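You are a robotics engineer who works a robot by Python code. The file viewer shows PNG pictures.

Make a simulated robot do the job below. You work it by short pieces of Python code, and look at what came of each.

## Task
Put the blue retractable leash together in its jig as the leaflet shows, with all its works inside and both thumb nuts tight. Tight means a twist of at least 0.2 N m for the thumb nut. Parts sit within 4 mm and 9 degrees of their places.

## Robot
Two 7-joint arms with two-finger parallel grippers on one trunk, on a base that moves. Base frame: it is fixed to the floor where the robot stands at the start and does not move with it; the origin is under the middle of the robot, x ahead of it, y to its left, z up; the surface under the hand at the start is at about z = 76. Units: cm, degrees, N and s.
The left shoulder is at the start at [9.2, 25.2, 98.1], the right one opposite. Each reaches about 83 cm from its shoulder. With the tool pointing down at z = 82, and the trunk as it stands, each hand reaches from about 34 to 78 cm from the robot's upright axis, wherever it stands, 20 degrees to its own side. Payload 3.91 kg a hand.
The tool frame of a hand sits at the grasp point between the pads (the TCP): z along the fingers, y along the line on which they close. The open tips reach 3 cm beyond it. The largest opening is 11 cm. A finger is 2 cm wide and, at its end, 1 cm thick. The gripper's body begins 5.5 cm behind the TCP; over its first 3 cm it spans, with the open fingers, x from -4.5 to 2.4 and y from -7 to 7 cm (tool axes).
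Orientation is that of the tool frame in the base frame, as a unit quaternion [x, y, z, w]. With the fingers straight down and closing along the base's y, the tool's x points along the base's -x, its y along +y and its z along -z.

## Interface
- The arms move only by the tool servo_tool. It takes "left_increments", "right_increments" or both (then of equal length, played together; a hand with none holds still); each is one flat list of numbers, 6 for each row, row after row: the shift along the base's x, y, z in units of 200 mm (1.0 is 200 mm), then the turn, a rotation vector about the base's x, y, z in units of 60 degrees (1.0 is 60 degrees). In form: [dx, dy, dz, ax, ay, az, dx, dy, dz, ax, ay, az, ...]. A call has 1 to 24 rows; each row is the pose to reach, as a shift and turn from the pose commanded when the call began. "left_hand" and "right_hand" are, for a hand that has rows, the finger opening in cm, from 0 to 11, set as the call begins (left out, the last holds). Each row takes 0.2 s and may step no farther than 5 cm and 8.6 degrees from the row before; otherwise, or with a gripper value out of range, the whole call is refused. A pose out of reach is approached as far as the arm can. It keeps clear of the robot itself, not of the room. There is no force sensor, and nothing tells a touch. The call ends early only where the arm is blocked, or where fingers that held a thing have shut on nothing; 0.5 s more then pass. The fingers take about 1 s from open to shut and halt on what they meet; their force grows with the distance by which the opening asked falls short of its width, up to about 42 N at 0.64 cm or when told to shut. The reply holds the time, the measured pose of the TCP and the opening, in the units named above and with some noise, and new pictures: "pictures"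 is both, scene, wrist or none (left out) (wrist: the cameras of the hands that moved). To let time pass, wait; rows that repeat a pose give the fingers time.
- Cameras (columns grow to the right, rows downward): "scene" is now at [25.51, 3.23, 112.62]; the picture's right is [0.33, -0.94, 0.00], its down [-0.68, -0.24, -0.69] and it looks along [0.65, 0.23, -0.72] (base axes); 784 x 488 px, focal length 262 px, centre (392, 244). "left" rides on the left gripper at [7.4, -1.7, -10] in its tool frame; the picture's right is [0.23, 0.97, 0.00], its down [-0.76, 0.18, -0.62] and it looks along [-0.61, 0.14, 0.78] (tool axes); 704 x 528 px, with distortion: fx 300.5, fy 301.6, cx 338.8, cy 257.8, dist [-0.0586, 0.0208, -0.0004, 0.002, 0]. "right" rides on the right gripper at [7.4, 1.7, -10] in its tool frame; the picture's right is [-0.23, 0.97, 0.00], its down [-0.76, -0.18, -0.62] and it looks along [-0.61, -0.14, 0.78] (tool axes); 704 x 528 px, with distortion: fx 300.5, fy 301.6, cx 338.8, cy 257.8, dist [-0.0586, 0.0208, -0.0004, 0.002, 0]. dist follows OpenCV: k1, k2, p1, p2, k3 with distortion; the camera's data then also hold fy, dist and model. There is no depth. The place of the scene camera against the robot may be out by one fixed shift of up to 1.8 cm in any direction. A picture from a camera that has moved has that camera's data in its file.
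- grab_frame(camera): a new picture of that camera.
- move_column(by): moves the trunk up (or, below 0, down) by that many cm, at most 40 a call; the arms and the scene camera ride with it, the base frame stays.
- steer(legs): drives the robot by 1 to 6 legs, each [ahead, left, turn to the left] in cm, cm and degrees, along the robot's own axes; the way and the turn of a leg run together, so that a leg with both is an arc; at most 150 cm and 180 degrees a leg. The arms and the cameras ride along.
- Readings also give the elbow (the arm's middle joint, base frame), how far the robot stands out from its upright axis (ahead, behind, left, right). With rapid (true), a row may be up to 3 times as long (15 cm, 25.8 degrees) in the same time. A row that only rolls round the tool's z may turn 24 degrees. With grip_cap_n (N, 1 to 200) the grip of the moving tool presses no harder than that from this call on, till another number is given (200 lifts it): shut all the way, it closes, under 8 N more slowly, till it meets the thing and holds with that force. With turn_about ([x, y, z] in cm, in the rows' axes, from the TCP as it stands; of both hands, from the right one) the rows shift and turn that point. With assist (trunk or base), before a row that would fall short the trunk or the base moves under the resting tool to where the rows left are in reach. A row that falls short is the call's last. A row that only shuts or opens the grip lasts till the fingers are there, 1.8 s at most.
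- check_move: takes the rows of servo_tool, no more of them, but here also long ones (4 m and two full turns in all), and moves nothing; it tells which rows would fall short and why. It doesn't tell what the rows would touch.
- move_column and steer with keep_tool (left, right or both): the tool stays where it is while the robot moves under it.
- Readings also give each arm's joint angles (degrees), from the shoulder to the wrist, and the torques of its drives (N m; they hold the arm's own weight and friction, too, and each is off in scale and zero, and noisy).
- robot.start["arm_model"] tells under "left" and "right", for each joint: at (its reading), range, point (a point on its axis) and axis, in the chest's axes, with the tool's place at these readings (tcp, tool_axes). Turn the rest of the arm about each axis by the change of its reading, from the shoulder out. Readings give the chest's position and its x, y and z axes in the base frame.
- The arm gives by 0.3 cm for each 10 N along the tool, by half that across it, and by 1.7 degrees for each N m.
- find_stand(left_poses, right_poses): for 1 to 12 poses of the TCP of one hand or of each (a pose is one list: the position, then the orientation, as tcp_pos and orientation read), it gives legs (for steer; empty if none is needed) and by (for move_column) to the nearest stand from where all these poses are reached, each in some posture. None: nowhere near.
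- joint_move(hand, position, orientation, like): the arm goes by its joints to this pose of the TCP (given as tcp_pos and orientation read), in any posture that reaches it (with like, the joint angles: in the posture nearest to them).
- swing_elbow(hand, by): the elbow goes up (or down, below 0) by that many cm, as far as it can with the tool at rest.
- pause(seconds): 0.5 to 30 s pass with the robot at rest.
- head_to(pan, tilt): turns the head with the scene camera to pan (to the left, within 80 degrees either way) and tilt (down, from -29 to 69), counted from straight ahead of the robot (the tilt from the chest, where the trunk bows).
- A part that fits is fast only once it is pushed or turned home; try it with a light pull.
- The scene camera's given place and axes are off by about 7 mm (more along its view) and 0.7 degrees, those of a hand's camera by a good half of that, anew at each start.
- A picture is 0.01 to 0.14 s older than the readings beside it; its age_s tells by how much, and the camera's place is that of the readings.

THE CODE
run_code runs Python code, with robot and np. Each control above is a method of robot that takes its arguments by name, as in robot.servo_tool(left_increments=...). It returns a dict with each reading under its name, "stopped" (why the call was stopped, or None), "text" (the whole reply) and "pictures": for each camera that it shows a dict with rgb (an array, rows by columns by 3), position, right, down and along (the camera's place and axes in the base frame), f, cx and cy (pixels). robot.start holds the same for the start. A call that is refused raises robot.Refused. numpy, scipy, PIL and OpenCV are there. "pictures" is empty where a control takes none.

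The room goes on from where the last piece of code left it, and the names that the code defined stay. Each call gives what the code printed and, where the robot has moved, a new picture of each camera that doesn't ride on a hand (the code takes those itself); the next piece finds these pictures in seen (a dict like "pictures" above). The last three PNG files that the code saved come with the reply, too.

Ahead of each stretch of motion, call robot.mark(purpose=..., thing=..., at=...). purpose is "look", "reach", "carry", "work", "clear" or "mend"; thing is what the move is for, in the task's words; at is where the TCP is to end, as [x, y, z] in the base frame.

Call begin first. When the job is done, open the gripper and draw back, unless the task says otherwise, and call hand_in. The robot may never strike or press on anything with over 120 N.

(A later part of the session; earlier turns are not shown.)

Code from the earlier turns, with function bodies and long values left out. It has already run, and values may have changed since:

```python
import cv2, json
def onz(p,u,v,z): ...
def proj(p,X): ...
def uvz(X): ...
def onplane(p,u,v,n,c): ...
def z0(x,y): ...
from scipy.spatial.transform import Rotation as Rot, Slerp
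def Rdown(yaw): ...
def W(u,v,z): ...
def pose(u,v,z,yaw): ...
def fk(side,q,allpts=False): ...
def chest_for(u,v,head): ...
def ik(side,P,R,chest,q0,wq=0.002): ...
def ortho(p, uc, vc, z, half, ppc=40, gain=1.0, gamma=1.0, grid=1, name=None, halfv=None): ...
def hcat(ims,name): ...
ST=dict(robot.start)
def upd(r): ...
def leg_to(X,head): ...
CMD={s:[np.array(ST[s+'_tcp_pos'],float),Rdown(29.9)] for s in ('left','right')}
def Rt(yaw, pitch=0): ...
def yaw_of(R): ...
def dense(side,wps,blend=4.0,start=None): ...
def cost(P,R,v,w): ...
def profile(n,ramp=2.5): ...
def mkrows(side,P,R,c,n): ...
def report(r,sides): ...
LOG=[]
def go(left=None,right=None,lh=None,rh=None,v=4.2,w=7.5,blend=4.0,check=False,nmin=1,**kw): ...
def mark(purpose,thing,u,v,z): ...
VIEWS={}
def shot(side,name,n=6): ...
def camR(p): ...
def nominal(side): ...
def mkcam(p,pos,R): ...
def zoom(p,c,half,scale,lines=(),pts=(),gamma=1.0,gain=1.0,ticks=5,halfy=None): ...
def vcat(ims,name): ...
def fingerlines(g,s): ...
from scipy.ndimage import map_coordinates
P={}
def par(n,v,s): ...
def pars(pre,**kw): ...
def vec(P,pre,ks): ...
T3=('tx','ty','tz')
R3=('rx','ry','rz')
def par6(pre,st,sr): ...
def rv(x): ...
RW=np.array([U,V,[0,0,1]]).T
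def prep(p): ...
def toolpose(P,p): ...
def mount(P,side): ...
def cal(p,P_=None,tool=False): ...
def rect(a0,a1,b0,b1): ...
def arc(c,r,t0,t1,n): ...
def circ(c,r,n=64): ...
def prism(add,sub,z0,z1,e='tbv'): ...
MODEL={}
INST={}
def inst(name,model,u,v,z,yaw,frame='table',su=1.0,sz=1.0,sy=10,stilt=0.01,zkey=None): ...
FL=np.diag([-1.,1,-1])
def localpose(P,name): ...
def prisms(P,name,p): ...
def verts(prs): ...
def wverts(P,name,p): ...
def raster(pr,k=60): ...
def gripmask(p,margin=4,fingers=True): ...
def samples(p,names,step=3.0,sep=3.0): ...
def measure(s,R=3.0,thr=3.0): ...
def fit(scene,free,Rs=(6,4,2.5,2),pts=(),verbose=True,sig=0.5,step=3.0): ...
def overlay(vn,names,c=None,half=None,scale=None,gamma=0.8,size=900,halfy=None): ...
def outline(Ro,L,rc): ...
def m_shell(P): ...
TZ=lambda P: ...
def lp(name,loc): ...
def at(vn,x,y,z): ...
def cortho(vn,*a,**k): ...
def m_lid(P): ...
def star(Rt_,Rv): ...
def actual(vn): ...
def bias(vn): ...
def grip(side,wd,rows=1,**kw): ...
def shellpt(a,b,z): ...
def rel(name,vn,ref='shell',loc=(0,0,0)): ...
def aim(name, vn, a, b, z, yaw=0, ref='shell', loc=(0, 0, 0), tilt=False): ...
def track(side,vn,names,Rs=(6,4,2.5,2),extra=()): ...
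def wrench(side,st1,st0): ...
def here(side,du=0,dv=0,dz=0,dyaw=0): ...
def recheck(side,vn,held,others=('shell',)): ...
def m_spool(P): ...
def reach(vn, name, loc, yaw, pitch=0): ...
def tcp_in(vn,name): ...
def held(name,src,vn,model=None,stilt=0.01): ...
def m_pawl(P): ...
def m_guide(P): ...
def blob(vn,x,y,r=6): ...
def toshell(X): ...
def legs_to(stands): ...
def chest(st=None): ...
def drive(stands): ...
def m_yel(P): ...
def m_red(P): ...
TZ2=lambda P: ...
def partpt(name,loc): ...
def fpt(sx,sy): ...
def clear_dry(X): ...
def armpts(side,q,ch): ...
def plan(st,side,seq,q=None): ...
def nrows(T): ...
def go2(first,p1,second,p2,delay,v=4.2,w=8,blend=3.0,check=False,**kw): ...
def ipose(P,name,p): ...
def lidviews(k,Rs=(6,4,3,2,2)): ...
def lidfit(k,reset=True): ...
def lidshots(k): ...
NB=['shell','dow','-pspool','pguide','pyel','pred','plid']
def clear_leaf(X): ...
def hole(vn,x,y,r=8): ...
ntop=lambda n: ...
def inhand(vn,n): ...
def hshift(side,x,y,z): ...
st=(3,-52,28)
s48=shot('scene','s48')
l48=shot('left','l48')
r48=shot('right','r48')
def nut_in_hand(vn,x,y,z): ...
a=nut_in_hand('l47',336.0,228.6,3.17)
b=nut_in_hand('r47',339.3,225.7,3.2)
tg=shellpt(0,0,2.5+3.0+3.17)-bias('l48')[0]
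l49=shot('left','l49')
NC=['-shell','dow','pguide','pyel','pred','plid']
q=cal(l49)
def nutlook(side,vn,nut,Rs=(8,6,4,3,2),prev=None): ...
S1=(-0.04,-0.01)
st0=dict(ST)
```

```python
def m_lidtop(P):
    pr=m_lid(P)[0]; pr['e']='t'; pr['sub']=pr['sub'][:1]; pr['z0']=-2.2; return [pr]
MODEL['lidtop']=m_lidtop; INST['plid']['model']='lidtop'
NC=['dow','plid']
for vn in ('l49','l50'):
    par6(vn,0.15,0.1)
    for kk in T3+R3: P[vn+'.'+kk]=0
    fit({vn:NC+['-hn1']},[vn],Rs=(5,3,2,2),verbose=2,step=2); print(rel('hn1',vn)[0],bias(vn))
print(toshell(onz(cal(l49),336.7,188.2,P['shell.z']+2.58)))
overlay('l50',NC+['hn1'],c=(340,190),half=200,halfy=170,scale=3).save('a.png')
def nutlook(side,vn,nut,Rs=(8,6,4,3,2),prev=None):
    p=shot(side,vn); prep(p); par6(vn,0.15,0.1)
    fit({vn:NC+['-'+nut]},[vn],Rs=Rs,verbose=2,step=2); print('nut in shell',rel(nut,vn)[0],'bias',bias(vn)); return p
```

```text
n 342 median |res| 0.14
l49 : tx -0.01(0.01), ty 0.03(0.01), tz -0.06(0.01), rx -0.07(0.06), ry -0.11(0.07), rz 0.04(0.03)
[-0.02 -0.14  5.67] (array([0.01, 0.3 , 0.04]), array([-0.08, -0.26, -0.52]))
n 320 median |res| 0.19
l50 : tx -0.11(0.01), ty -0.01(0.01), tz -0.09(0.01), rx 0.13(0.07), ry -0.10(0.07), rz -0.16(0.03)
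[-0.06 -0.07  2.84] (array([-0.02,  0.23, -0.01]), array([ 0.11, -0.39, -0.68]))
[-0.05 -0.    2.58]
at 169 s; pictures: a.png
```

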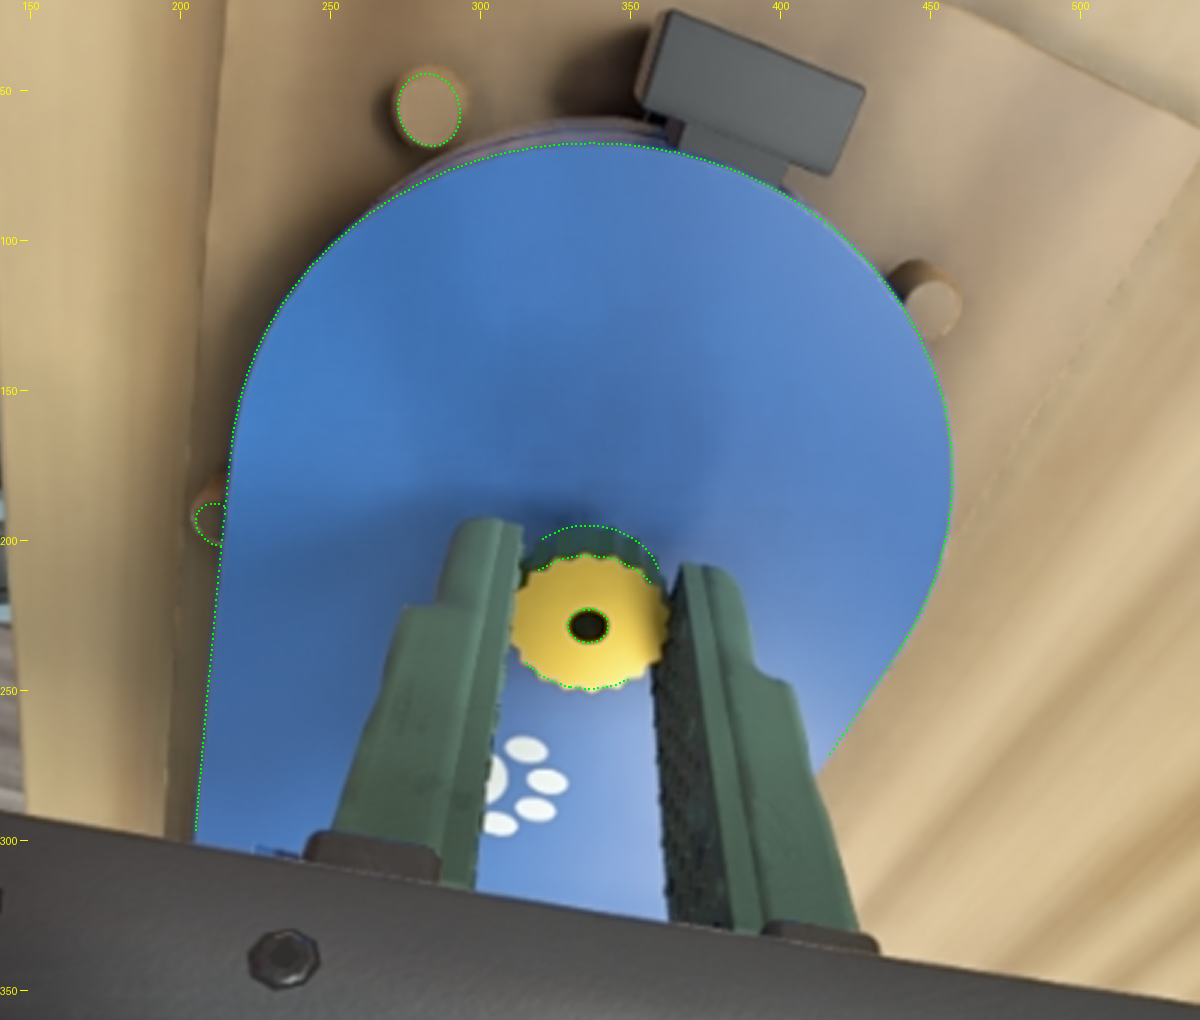

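```python
S1=(-0.045,0.0)
r=go(left=[aim('hn1','l50',*S1,2.72,None),aim('hn1','l50',*S1,2.05,None)],v=0.25,blend=0.05)
print('wrench on hand',wrench('left',ST,st0))
p=nutlook('left','l51','hn1')
hcat([zoom(VIEWS[n],(338,222),45,7,gamma=0.7) for n in ('l50','l51')],'a.png')
```

```text
left t 170.5 tcp [ 49.05 -32.    83.77] yaw -85.5 cmd [ 49.14 -32.26  83.7 ] err [-0.09  0.25  0.07] rot err [-0.02 -0.16 -0.48] grip 2.46
   q [146.6, 30.7, -106.7, 107.3, -75.5, 79.3, 156.8] tau [21.21, 0.31, 6.13, -1.51, -0.18, -0.05, -0.12] elbow [ 32.46  -6.55 107.85] chest [24.7, -45.85, 99.44]
wrench on hand [ 0.46  0.19 -0.71 -0.04  0.11  0.01]
n 321 median |res| 0.18
l51 : tx 0.05(0.01), ty -0.03(0.01), tz -0.15(0.01), rx 0.08(0.08), ry -0.07(0.07), rz -0.16(0.04)
nut in shell [-0.05 -0.06  2.05] bias (array([-0.01,  0.17, -0.01]), array([ 0.06, -0.21, -0.65]))
at 171 s; pictures: scene, a.png
```

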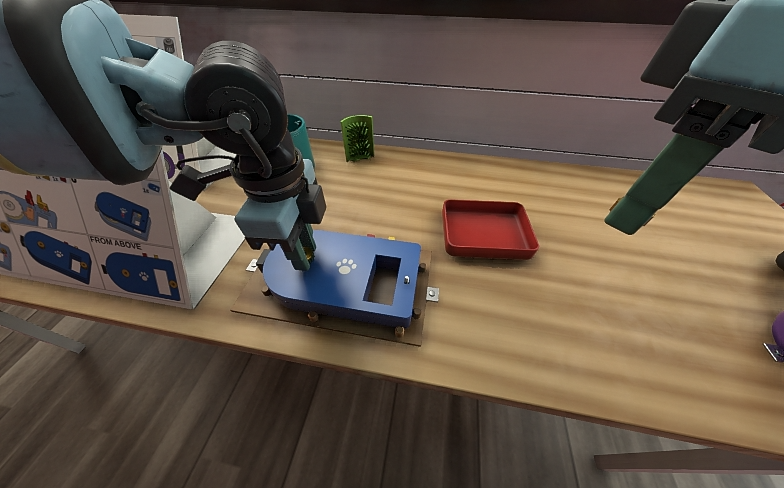

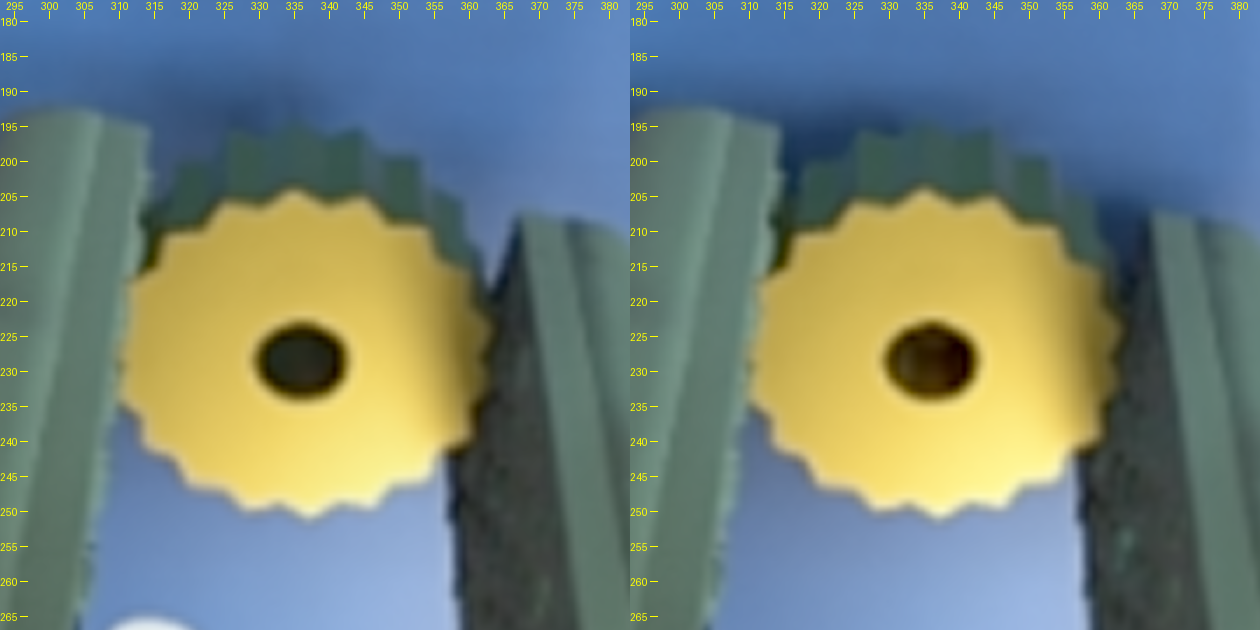

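```python
r=go(left=[aim('hn1','l51',-0.045,-0.02,1.6,None)],v=0.25)
print('wrench on hand',wrench('left',ST,st0))
p=nutlook('left','l52','hn1')
hcat([zoom(VIEWS[n],(338,222),45,7,gamma=0.7) for n in ('l51','l52')],'a.png')
```

```text
left t 171.2 tcp [ 49.05 -32.    83.77] yaw -85.5 cmd [ 49.15 -32.22  83.25] err [-0.09  0.22  0.52] rot err [-0.03 -0.32 -0.48] grip 2.46
   q [146.5, 30.8, -106.7, 107.3, -75.6, 79.2, 156.7] tau [16.1, -0.71, 4.16, -1.7, -0.24, 0.08, -0.23] elbow [ 32.39  -6.65 107.76] chest [24.56, -45.88, 99.44]
wrench on hand [-3.49  1.89  7.53 -0.44 -0.64  0.12]
n 321 median |res| 0.18
l52 : tx 0.04(0.01), ty -0.04(0.01), tz -0.15(0.01), rx 0.07(0.07), ry -0.05(0.07), rz -0.17(0.04)
nut in shell [-0.05 -0.06  2.05] bias (array([-0.02,  0.13,  0.44]), array([ 0.04, -0.29, -0.66]))
at 171 s; pictures: scene, a.png
```

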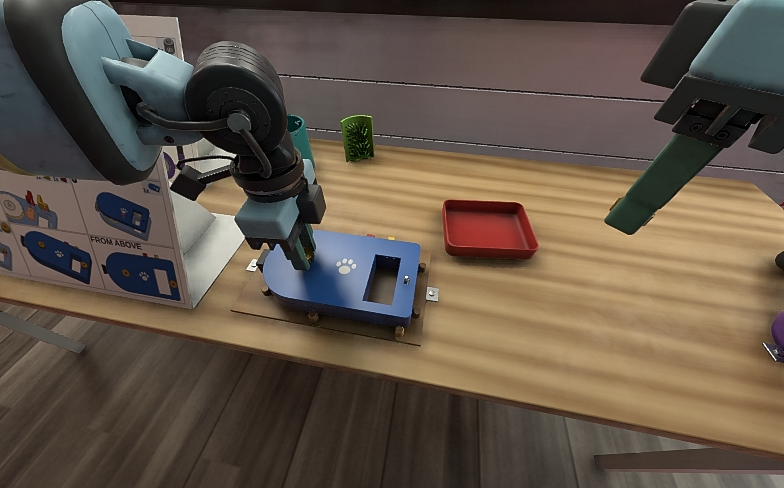

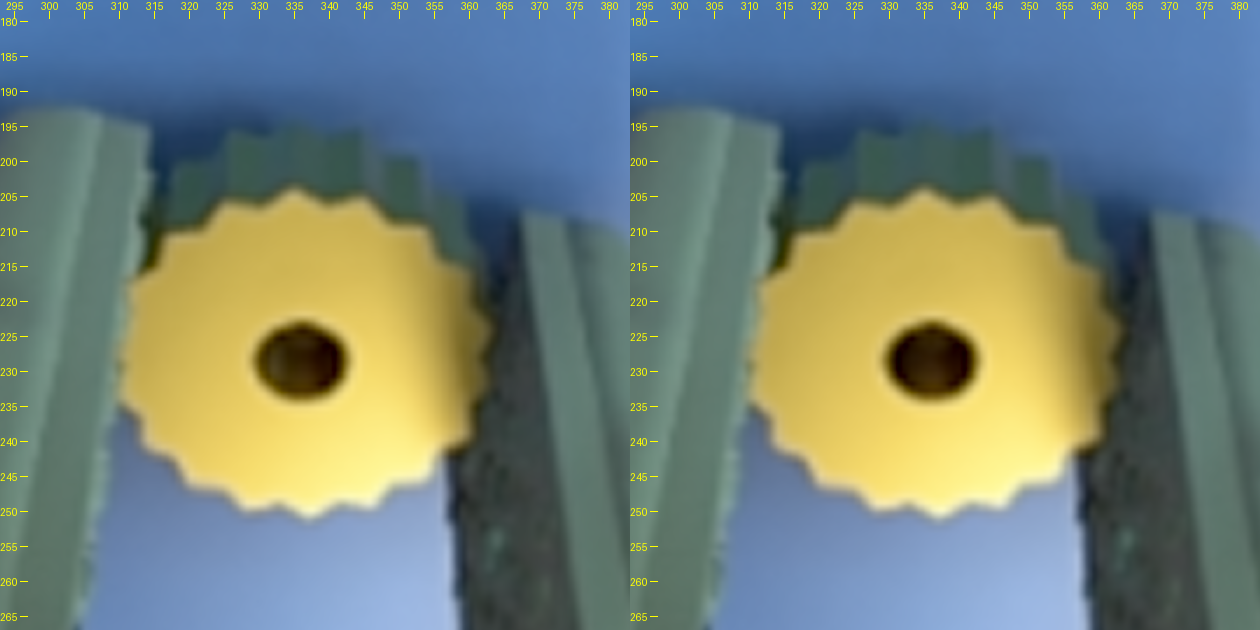

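```python
def spin(side,deg,dz=0,ecc=(0,0),rate=22,dxy=(0,0),**kw):
    n=1
    while np.diff(np.r_[0,profile(n,1.5)]).max()*abs(deg)>rate: n+=1
    P0,R0=CMD[side]; e=R0.as_matrix()@FL@np.array([ecc[0],ecc[1],0.]); rows=[]
    for s in profile(n,1.5):
        D=Rot.from_euler('z',deg*s,degrees=True); d=e-D.apply(e)+s*W(dxy[0],dxy[1],dz); rows+=list(d/20)+[0,0,deg*s/60]
    r=upd(robot.servo_tool(**{side+'_increments':[float(x) for x in rows]},**kw))
    CMD[side]=[P0+d,D*R0]; report(r,[side]); LOG.append((dict(ST),{s:list(CMD[s]) for s in CMD}))
    if r['stopped']: CMD[side]=[np.array(r[side+'_tcp_pos'],float),Rot.from_quat(r[side+'_orientation'])]
    return r
mark('work','screw down the thumb nut on the centre stud',*shellpt(0,0,4.7))
r=spin('left',-180)
print('wrench on hand',wrench('left',ST,st0))
p=nutlook('left','l53','hn1')
hcat([zoom(VIEWS[n],(338,222),45,7,gamma=0.7) for n in ('l52','l53')],'a.png')
overlay('l53',NC+['hn1'],c=(352,264),half=352,halfy=264,scale=1.4).save('b.png')
```

```text
left t 173.6 tcp [ 49.04 -31.94  83.73] yaw 94.6 cmd [ 49.15 -32.22  83.25] err [-0.1   0.28  0.48] rot err [-0.07  0.09 -0.38] grip 2.46
   q [138.1, 32.2, -96.4, 107.1, -80.8, 87.0, -21.6] tau [15.78, -0.3, 4.62, -0.56, 0.01, -0.11, -0.14] elbow [ 33.26  -5.54 103.74] chest [24.57, -45.85, 99.39]
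wrench on hand [ 1.54  1.53  7.16 -0.09  0.16  0.03]
n 598 median |res| 0.11
l53 : tx -0.00(0.01), ty -0.03(0.01), tz -0.08(0.00), rx 0.07(0.04), ry -0.17(0.07), rz -0.13(0.03)
nut in shell [-0.07  0.11  2.02] bias (array([-0.07,  0.29,  0.4 ]), array([ 0.02, -0.11, -0.41]))
at 174 s; pictures: scene, a.png, b.png
```

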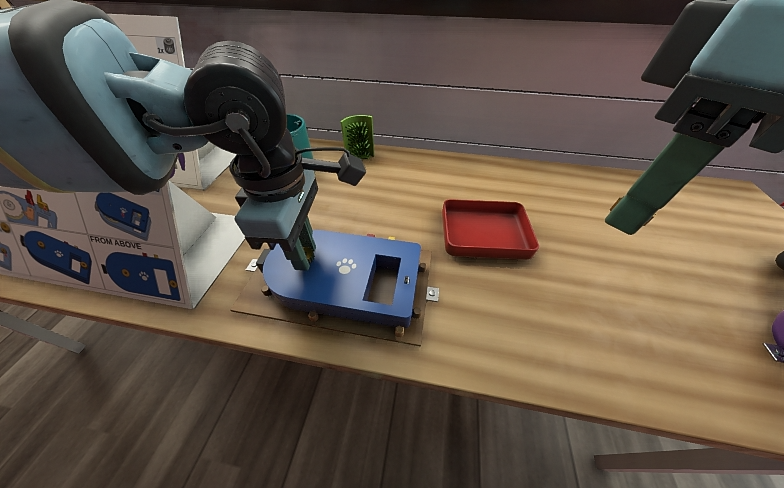

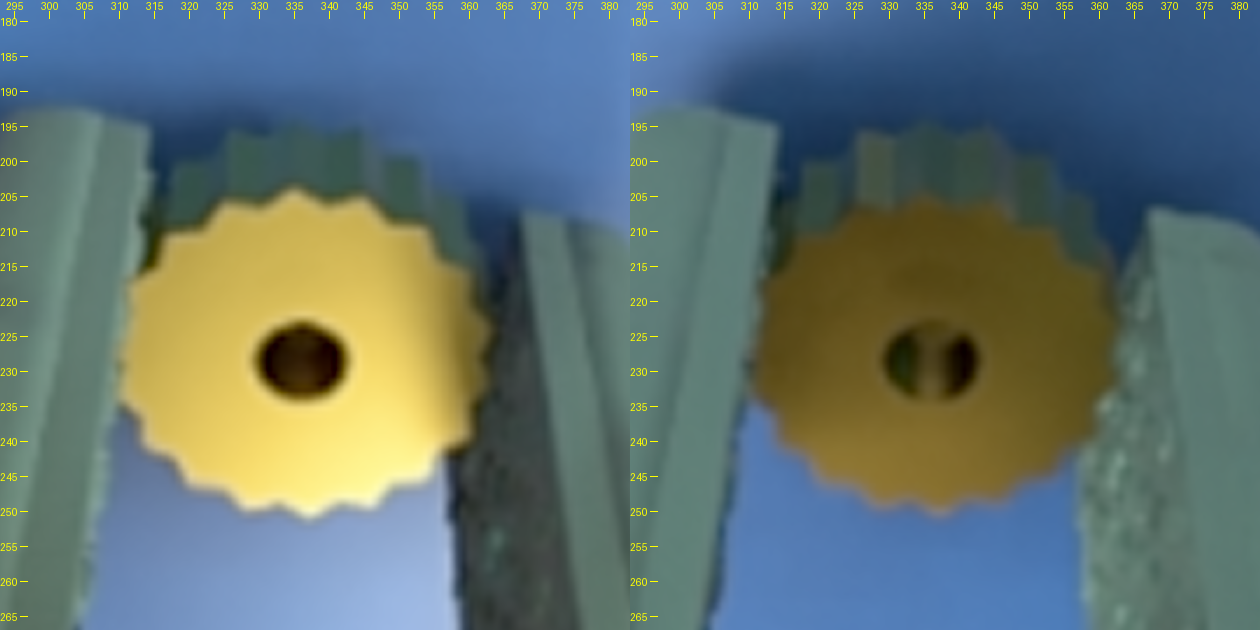

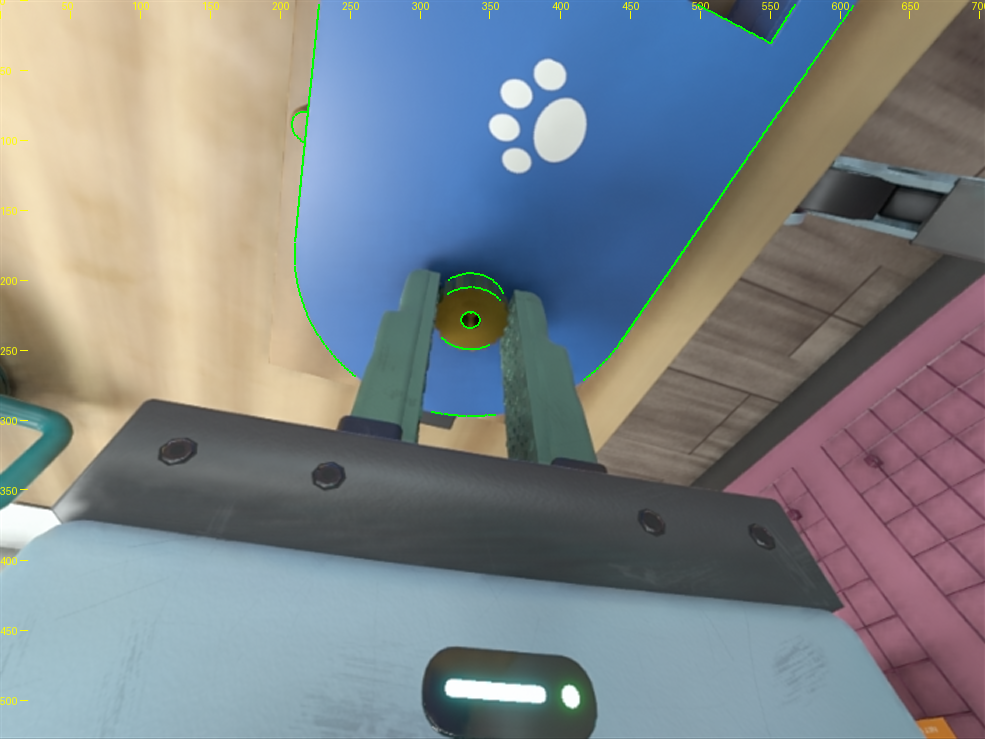

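```python
r=spin('left',-140)
print('wrench on hand',wrench('left',ST,st0))
p=nutlook('left','l54','hn1')
hcat([zoom(VIEWS[n],(338,222),45,7,gamma=0.7) for n in ('l53','l54')],'a.png')
s54=shot('scene','s54'); r54=shot('right','r54')
zoom(s54,(300,255),30,12,gamma=0.7).save('b.png')
```

```text
left t 175.5 tcp [ 49.05 -31.98  83.69] yaw -45.3 cmd [ 49.15 -32.22  83.25] err [-0.09  0.24  0.44] rot err [ 0.1  -0.06 -0.31] grip 2.46
   q [133.7, 32.5, -91.0, 107.3, -83.7, 90.8, -160.9] tau [17.89, 0.4, 4.43, 0.02, -0.28, 0.28, -0.2] elbow [ 32.77  -5.48 101.82] chest [24.63, -45.82, 99.48]
wrench on hand [ 4.63 -0.65  5.41 -0.19  0.83  0.09]
n 540 median |res| 0.15
l54 : tx 0.11(0.00), ty -0.00(0.00), tz -0.08(0.01), rx -0.38(0.03), ry 0.05(0.06), rz 0.09(0.02)
nut in shell [ 0.   -0.    2.01] bias (array([0.04, 0.21, 0.4 ]), array([-0.27,  0.04, -0.21]))
at 176 s; pictures: scene, a.png, b.png
```

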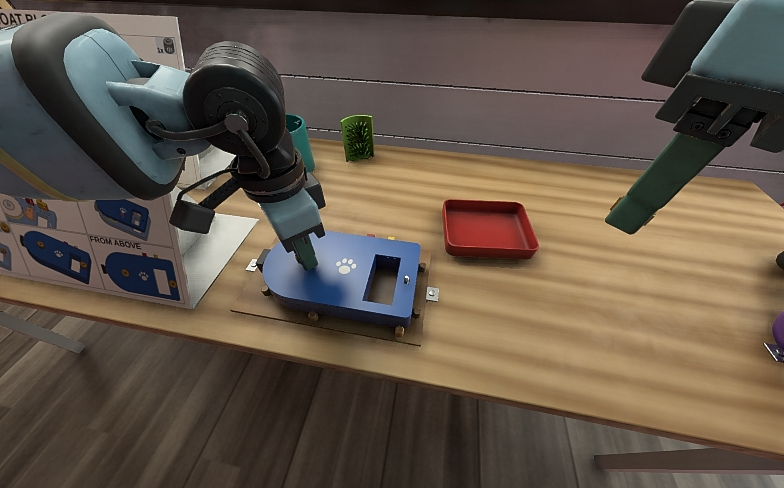

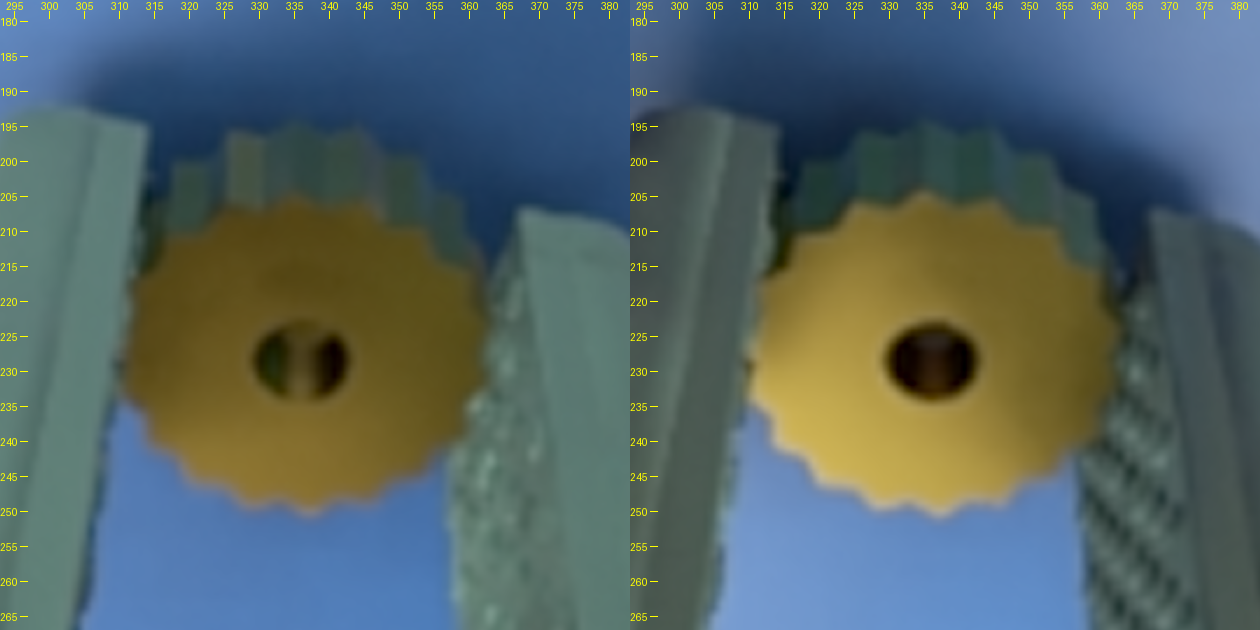

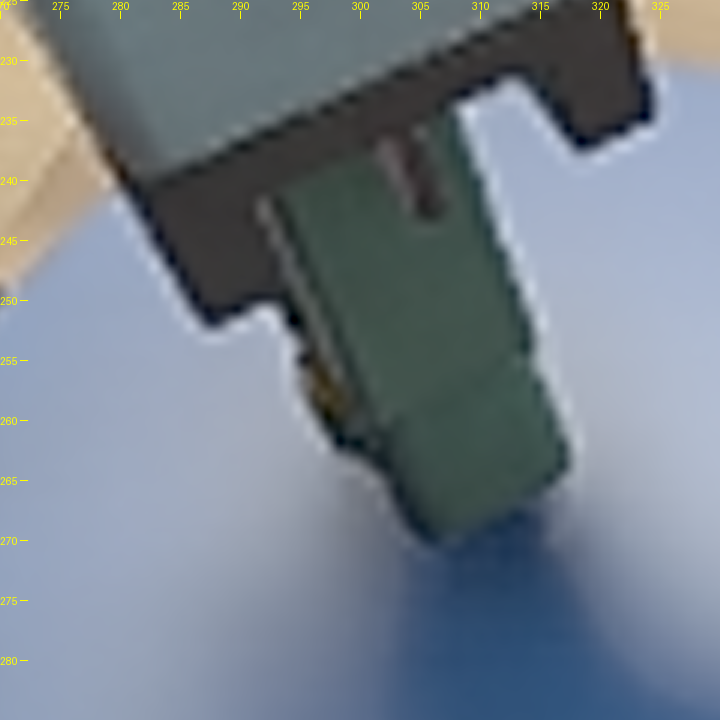

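```python
def spin(side,deg,dz=0,ecc=(0,0),rate=23,dxy=(0,0),hand=None,dz0=0,**kw):
    n=1
    while np.diff(np.r_[0,profile(n,1.5)]).max()*abs(deg)>rate: n+=1
    P0,R0=CMD[side]; e=R0.as_matrix()@FL@np.array([ecc[0],ecc[1],0.]); rows=[]
    if hand is not None: rows+=[0]*6; kw[side+'_hand']=hand
    for i,s in enumerate(profile(n,1.5)):
        D=Rot.from_euler('z',deg*s,degrees=True); d=e-D.apply(e)+s*W(dxy[0],dxy[1],dz)+[0,0,dz0*min(1,(i+1)/min(2,n))]; rows+=list(d/20)+[0,0,deg*s/60]
    r=upd(robot.servo_tool(**{side+'_increments':[float(x) for x in rows]},**kw))
    CMD[side]=[P0+d,D*R0]; report(r,[side]); LOG.append((dict(ST),{s:list(CMD[s]) for s in CMD}))
    if r['stopped']: CMD[side]=[np.array(r[side+'_tcp_pos'],float),Rot.from_quat(r[side+'_orientation'])]
    return r
r=grip('left',3.4)
try:
    r=spin('left',322,dz0=0.46)
except robot.Refused as e:
    print('refused',e)
p=nutlook('left','l55','hn1')
hcat([zoom(VIEWS[n],(338,222),45,7,gamma=0.7) for n in ('l54','l55')],'a.png')
```

```text
left t 176.1 tcp [ 49.03 -31.81  83.32] yaw -45.4 cmd [ 49.15 -32.22  83.25] err [-0.11  0.41  0.07] rot err [-0.02 -0.26 -0.42] grip 3.35
   q [133.5, 32.7, -91.1, 107.5, -84.0, 90.6, -161.0] tau [20.86, 0.34, 6.02, -0.36, -0.12, -0.06, -0.12] elbow [ 32.9   -5.57 101.43] chest [24.63, -45.79, 99.47]
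refused row 2 steps farther than a row can; nothing moved
n 522 median |res| 0.16
l55 : tx 0.13(0.00), ty 0.00(0.00), tz -0.04(0.01), rx -0.31(0.03), ry 0.15(0.06), rz -0.09(0.02)
nut in shell [-0.03  0.12  1.69] bias (array([0.01, 0.33, 0.08]), array([-0.24,  0.  , -0.46]))
at 176 s; pictures: scene, a.png
```

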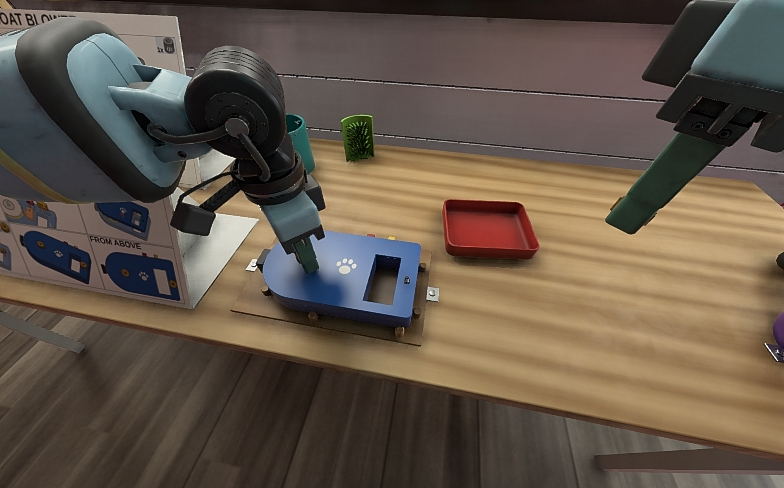

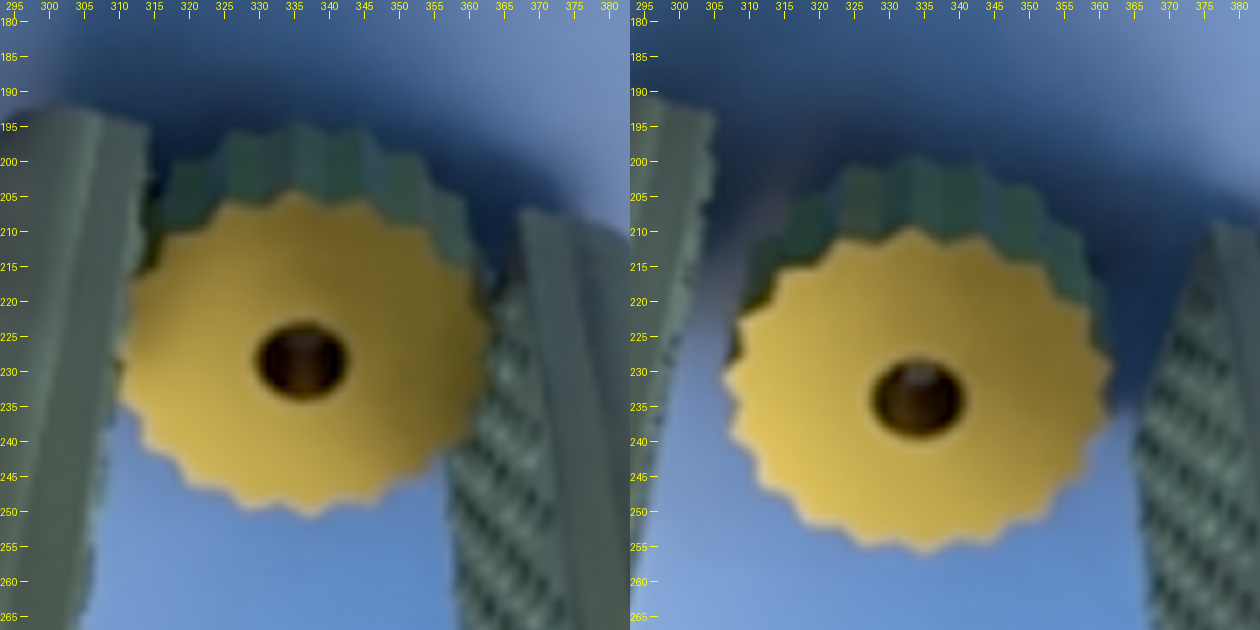

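```python
def spin(side,deg,shift=(0,0,0),end=(0,0,0),rate=23.5,hand=None,**kw):
    sg=np.sign(deg); A=abs(deg)
    if A<=16.5: st=[A/2,A/2]
    else:
        m=int(np.ceil((A-16)/rate)); st=[8]+[(A-16)/m]*m+[8]
        if A<=25: st=[A/3]*3
    P0,R0=CMD[side]; rows=[]; d=W(*shift)
    if hand is not None: rows+=[0]*6; kw[side+'_hand']=hand
    for i,a in enumerate(np.cumsum(st)):
        if i==len(st)-1: d=d+W(*end)
        rows+=list(d/20)+[0,0,sg*a/60]
    r=upd(robot.servo_tool(**{side+'_increments':[float(x) for x in rows]},**kw))
    CMD[side]=[P0+d,Rot.from_euler('z',deg,degrees=True)*R0]; report(r,[side]); LOG.append((dict(ST),{s:list(CMD[s]) for s in CMD}))
    if r['stopped']: CMD[side]=[np.array(r[side+'_tcp_pos'],float),Rot.from_quat(r[side+'_orientation'])]
    return r
r=spin('left',322,shift=(0,-0.08,0.40))
p=nutlook('left','l56','hn1')
hcat([zoom(VIEWS[n],(338,222),45,7,gamma=0.7) for n in ('l51','l56')],'a.png')
```

```text
left t 179.7 tcp [ 49.15 -32.03  83.63] yaw -83.3 cmd [ 49.15 -32.3   83.65] err [ 0.    0.27 -0.02] rot err [ 0.28 -0.51 -0.32] grip 3.35
   q [147.9, 30.4, -108.0, 107.5, -75.1, 78.3, 159.1] tau [20.68, -0.18, 5.71, -1.57, 0.07, 0.05, -0.21] elbow [ 32.27  -6.71 108.08] chest [24.65, -45.78, 99.46]
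n 321 median |res| 0.18
l56 : tx 0.04(0.01), ty -0.00(0.01), tz 0.00(0.01), rx -0.00(0.07), ry -0.06(0.07), rz -0.07(0.04)
nut in shell [ 0.   -0.03  2.06] bias (array([0.02, 0.23, 0.05]), array([ 0.26, -0.55, -0.29]))
at 180 s; pictures: scene, a.png
```

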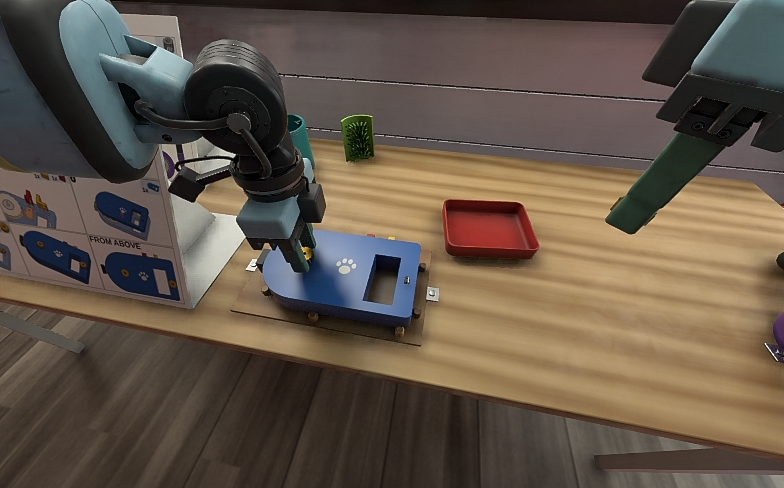

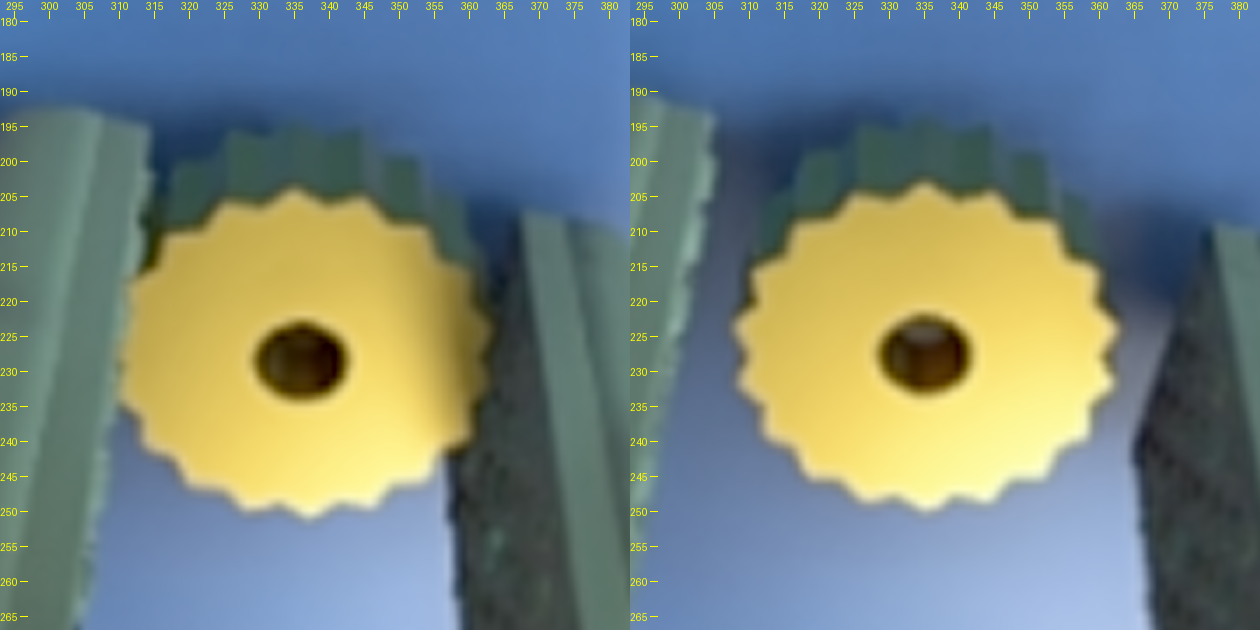

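```python
r=spin('left',-322,shift=(-0.03,0,-0.25),hand=0)
print('wrench on hand',wrench('left',ST,st0))
p=nutlook('left','l57','hn1')
hcat([zoom(VIEWS[n],(338,222),45,7,gamma=0.7) for n in ('l56','l57')],'a.png')
```

```text
left t 183.9 tcp [ 49.11 -32.03  83.43] yaw -45.4 cmd [ 49.12 -32.3   83.4 ] err [-0.01  0.27  0.03] rot err [ 0.06  0.1  -0.42] grip 2.48
   q [133.2, 32.3, -90.4, 107.2, -83.9, 91.5, -160.9] tau [18.87, 0.04, 5.65, -0.35, -0.09, -0.03, -0.26] elbow [ 33.17  -5.64 101.51] chest [24.63, -45.79, 99.43]
wrench on hand [ 3.19  0.43  2.42 -0.03  0.53  0.15]
n 524 median |res| 0.16
l57 : tx 0.04(0.00), ty 0.09(0.00), tz -0.03(0.01), rx -0.27(0.03), ry 0.04(0.06), rz 0.05(0.02)
nut in shell [0.01 0.01 1.91] bias (array([0.08, 0.3 , 0.15]), array([-0.13,  0.18, -0.37]))
at 184 s; pictures: scene, a.png
```

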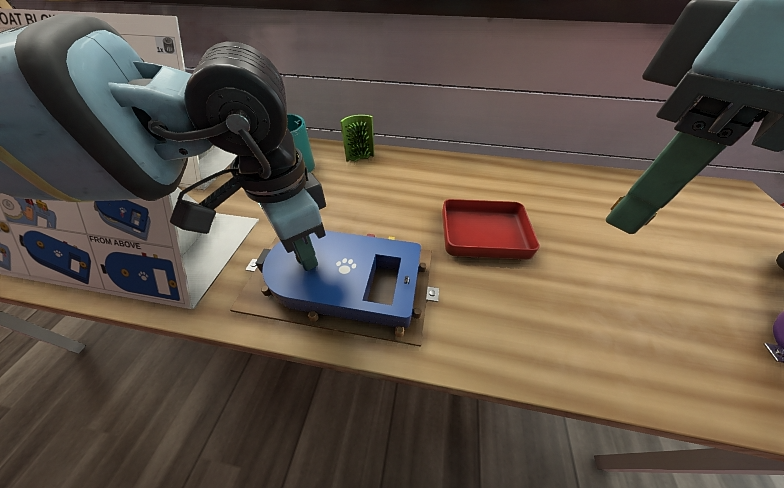

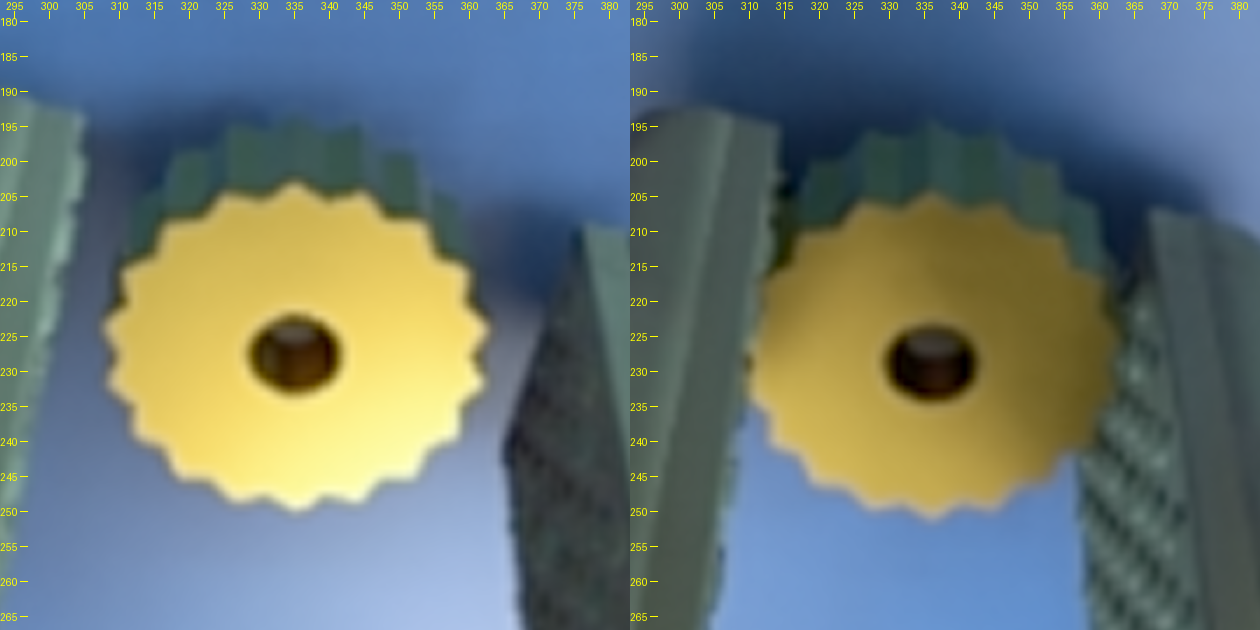

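```python
def nutfit(vn,z=3.17):
    # knurl centre and phase in the hand frame, on the plane of the nut's top
    p=VIEWS[vn]; q=cal(p,tool=True); im=np.asarray(p['rgb'],np.float32); f=(im[...,0]-im[...,2])/(im.sum(2)+15)
    g=cv2.GaussianBlur(np.log(im.sum(2)+20),(0,0),0.6)
    def samp(img,x,y):
        px=proj(q,np.c_[-x.ravel(),y.ravel(),np.full(x.size,z-P['nt.h'])]); return map_coordinates(img,[px[:,1],px[:,0]],order=1).reshape(x.shape)
    th=np.radians(np.arange(0,360,10.)); best=None
    for cx in np.arange(-0.35,0.351,0.01):
        cy=np.arange(-0.25,0.251,0.01)[:,None]
        ring=lambda r:samp(g,cx+r*np.cos(th)+0*cy,cy+r*np.sin(th))
        sc=np.sqrt(np.clip(ring(0.38)-ring(0.29),0,None)).mean(1); k=sc.argmax()
        if best is None or sc[k]>best[0]: best=(sc[k],cx,cy[k,0])
    _,cx,cy=best
    th=np.radians(np.arange(-50,50,0.5)+(-13 if p['cam']=='left' else 13)); rr=np.linspace(1.17,1.33,9)[:,None]
    pr=samp(f,cx+rr*np.cos(th),cy+rr*np.sin(th)).mean(0); pr=pr-np.polyval(np.polyfit(th,pr,2),th)
    ph=np.degrees(np.angle((pr*np.exp(18j*th)).sum()))/18
    px=proj(q,[-cx,cy,z-P['nt.h']])[0]
    return cx,cy,ph,px
def nutz(vn,S):
    px=nutfit(vn)[3]; q=cal(VIEWS[vn]); zs=np.arange(2,3.6,0.005); d=[np.linalg.norm(toshell(onz(q,*px,P['shell.z']+z))[:2]-S) for z in zs]
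    return zs[np.argmin(d)]-P['nt.h'],min(d)
for vn in ('l51','l52','l53','l54','l55','l56','l57'): print(vn,np.round(nutfit(vn)[:3],2),np.round(nutz(vn,S1),2))
import io,contextlib
def quiet(f,*a,**k):
    with contextlib.redirect_stdout(io.StringIO()): return f(*a,**k)
K=[58]
def state(side,nut,S,tag):
    vn=side[0]+str(K[0]); K[0]+=1; quiet(nutlook,side,vn,nut); cx,cy,ph,_=nutfit(vn); z,d=nutz(vn,S); h=rel(nut,vn)[0]
    print(tag,vn,'hand',h,'nut z %.2f'%z,'in hand (%.2f,%.2f) phase %.1f'%(cx,cy,ph),'tau',ST[side+'_joint torques'],'q7',ST[side+'_joint angles'][6],'grip',ST[side+'_grip_width'],'elbow',uvz(ST[side+'_elbow']).round(0),ST['stopped'])
    return dict(vn=vn,h=h,z=z,ph=ph,c=(cx,cy),tau=ST[side+'_joint torques'][6])
def cycle(side,nut,S,up=0.10,down=0.18,dxy=(0,0),cap=16,deg=322):
    r=quiet(spin,side,deg,shift=(*dxy,up),hand=3.4); a=state(side,nut,S,'open '); assert not r['stopped']
    r=quiet(spin,side,-deg,shift=(0,0,-down),hand=0,grip_cap_n=cap); b=state(side,nut,S,'turned'); assert not r['stopped']
    return a,b
a,b=cycle('left','hn1',S1)
hcat([zoom(VIEWS[n['vn']],(338,222),45,7,gamma=0.7) for n in (a,b)],'a.png')
```

```text
l51 [ 0.01 -0.02 -4.15] [2.14 0.03]
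l52 [ 0.01 -0.01 -4.59] [2.14 0.02]
l53 [ 0.01 -0.02 -4.12] [2.2  0.01]
l54 [ 0.01 -0.01 -4.57] [2.08 0.03]
l55 [ 0.33 -0.04 -4.42] [2.08 0.02]
l56 [-0.03 -0.07 -6.56] [2.06 0.02]
l57 [ 0.02 -0.01 -6.76] [2.   0.05]
open  l58 hand [-0.05 -0.06  1.88] nut z 1.96 in hand (0.00,0.01) phase -8.5 tau [21.26, -0.61, 5.44, -1.54, -0.18, -0.07, -0.08] q7 159.1 grip 3.36 elbow [ 32.  -6. 108.] None
turned l59 hand [ 0.03 -0.02  1.81] nut z 1.89 in hand (-0.02,-0.01) phase -7.4 tau [18.79, 1.24, 5.5, -0.81, -0.22, 0.39, -0.13] q7 -161.0 grip 2.45 elbow [ 33.  -5. 102.] None
at 193 s; pictures: scene, a.png
```

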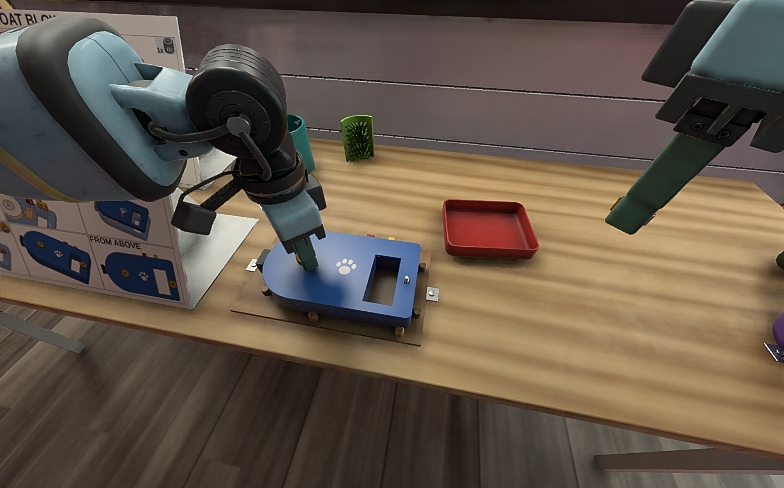

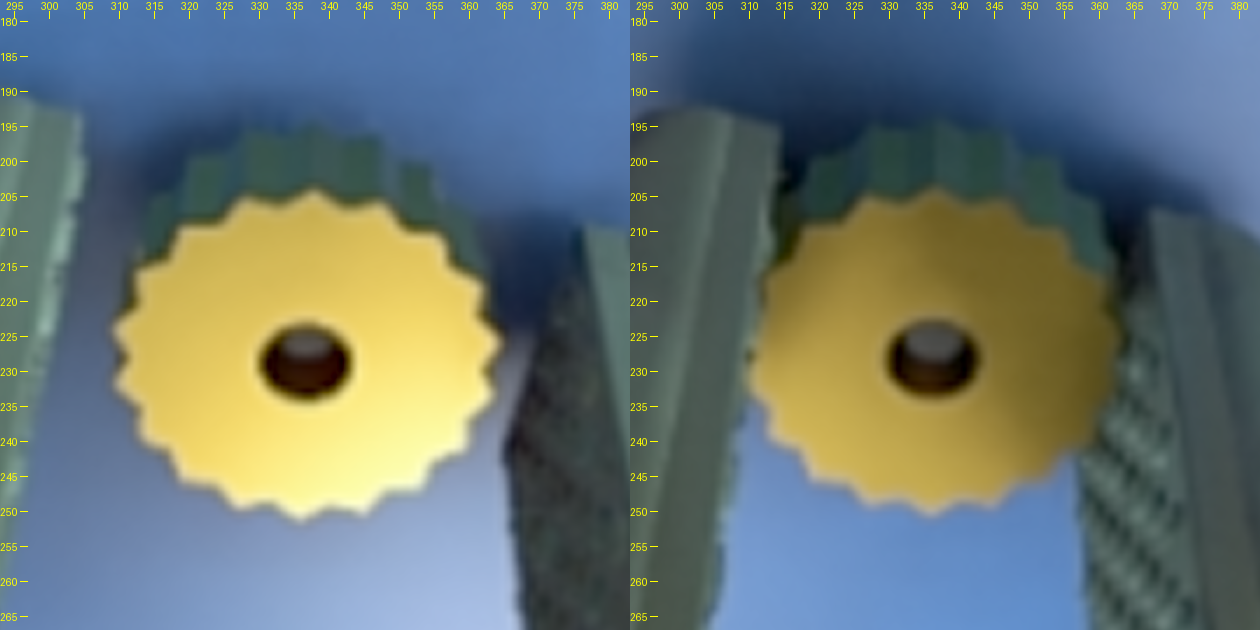

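```python
def dph(a,b): return (b['ph']-a['ph']+10)%20-10
out=[]
for i in range(3):
    a,b=cycle('left','hn1',S1,up=0.13,down=0.17); out+=[a,b]
    if abs(dph(a,b))>3 or b['tau']<-0.33: break
hcat([zoom(VIEWS[n['vn']],(338,222),40,6,gamma=0.7) for n in out[1::2]],'a.png')
```

```text
open  l60 hand [-0.02 -0.01  1.8 ] nut z 1.86 in hand (0.03,-0.04) phase -9.3 tau [20.47, -0.7, 5.63, -2.04, 0.05, 0.01, -0.2] q7 159.2 grip 3.37 elbow [ 32.  -7. 108.] None
turned l61 hand [-0.02  0.02  1.75] nut z 1.75 in hand (0.00,-0.02) phase -9.7 tau [18.91, 0.26, 5.62, -0.29, -0.07, 0.0, -0.26] q7 -160.9 grip 2.49 elbow [ 33.  -6. 101.] None
open  l62 hand [-0.03 -0.05  1.81] nut z 1.74 in hand (-0.09,-0.05) phase 8.4 tau [20.0, -0.64, 5.72, -1.74, -0.16, -0.07, -0.19] q7 159.2 grip 3.38 elbow [ 32.  -7. 108.] None
turned l63 hand [0.04 0.12 1.61] nut z 1.96 in hand (0.23,-0.01) phase 1.5 tau [20.37, 0.04, 6.11, 0.08, 0.07, -0.04, -0.36] q7 -160.8 grip 2.53 elbow [ 33.  -6. 102.] None
at 209 s; pictures: scene, a.png
```

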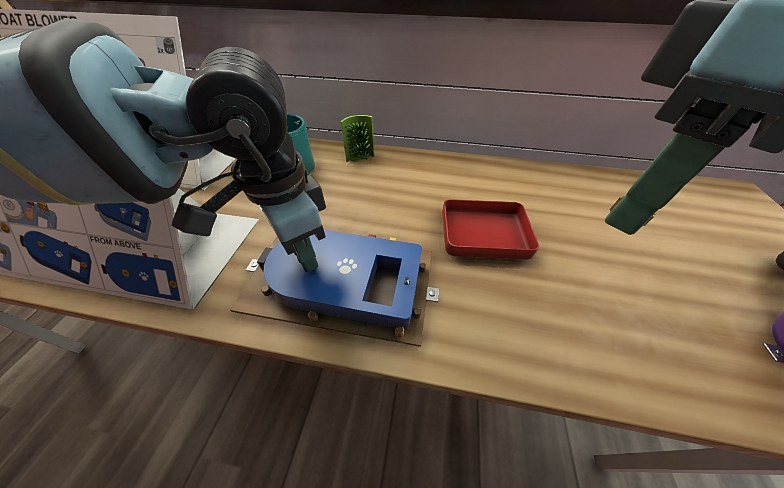

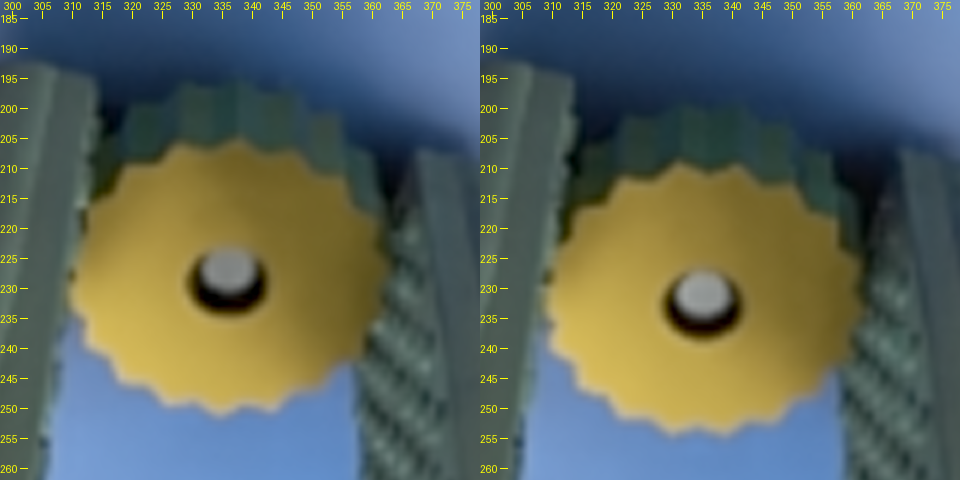

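```python
def wphase(s): return (s['ph']+yaw_of(actual(s['vn'])[1]))%20
print('world phase',wphase(b))
mark('work','tighten the thumb nut on the centre stud',*shellpt(0,0,4.8))
r=quiet(spin,'left',75,shift=(-0.03,-0.04,0.10),hand=3.4); a=state('left','hn1',S1,'open '); print('world phase',wphase(a))
r=spin('left',-30,hand=0,grip_cap_n=30); b=state('left','hn1',S1,'turned'); print('world phase',wphase(b))
hcat([zoom(VIEWS[n['vn']],(338,222),45,7,gamma=0.7) for n in (a,b)],'a.png')
```

```text
world phase 16.44005272553173
open  l64 hand [-0.26  0.05  1.77] nut z 1.85 in hand (0.21,-0.16) phase 6.1 tau [20.76, 0.89, 6.1, -1.01, -0.12, -0.01, -0.18] q7 -85.5 grip 3.41 elbow [ 33.  -6. 103.] None
world phase 16.996873515636395
left t 213.1 tcp [ 48.94 -32.03  83.44] yaw -0.5 cmd [ 49.09 -32.34  83.34] err [-0.14  0.31  0.1 ] rot err [ 0.26  0.19 -0.49] grip 2.47
   q [134.6, 32.2, -92.4, 107.3, -83.1, 90.0, -115.9] tau [20.74, 0.14, 5.89, 0.06, 0.18, -0.05, -0.19] elbow [ 33.15  -5.72 102.26] chest [24.58, -45.66, 99.37]
turned l65 hand [-0.19  0.03  1.77] nut z 1.81 in hand (0.17,-0.02) phase 5.1 tau [20.74, 0.14, 5.89, 0.06, 0.18, -0.05, -0.19] q7 -115.9 grip 2.47 elbow [ 33.  -6. 102.] None
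world phase 5.60432085998475
at 213 s; pictures: scene, a.png
```

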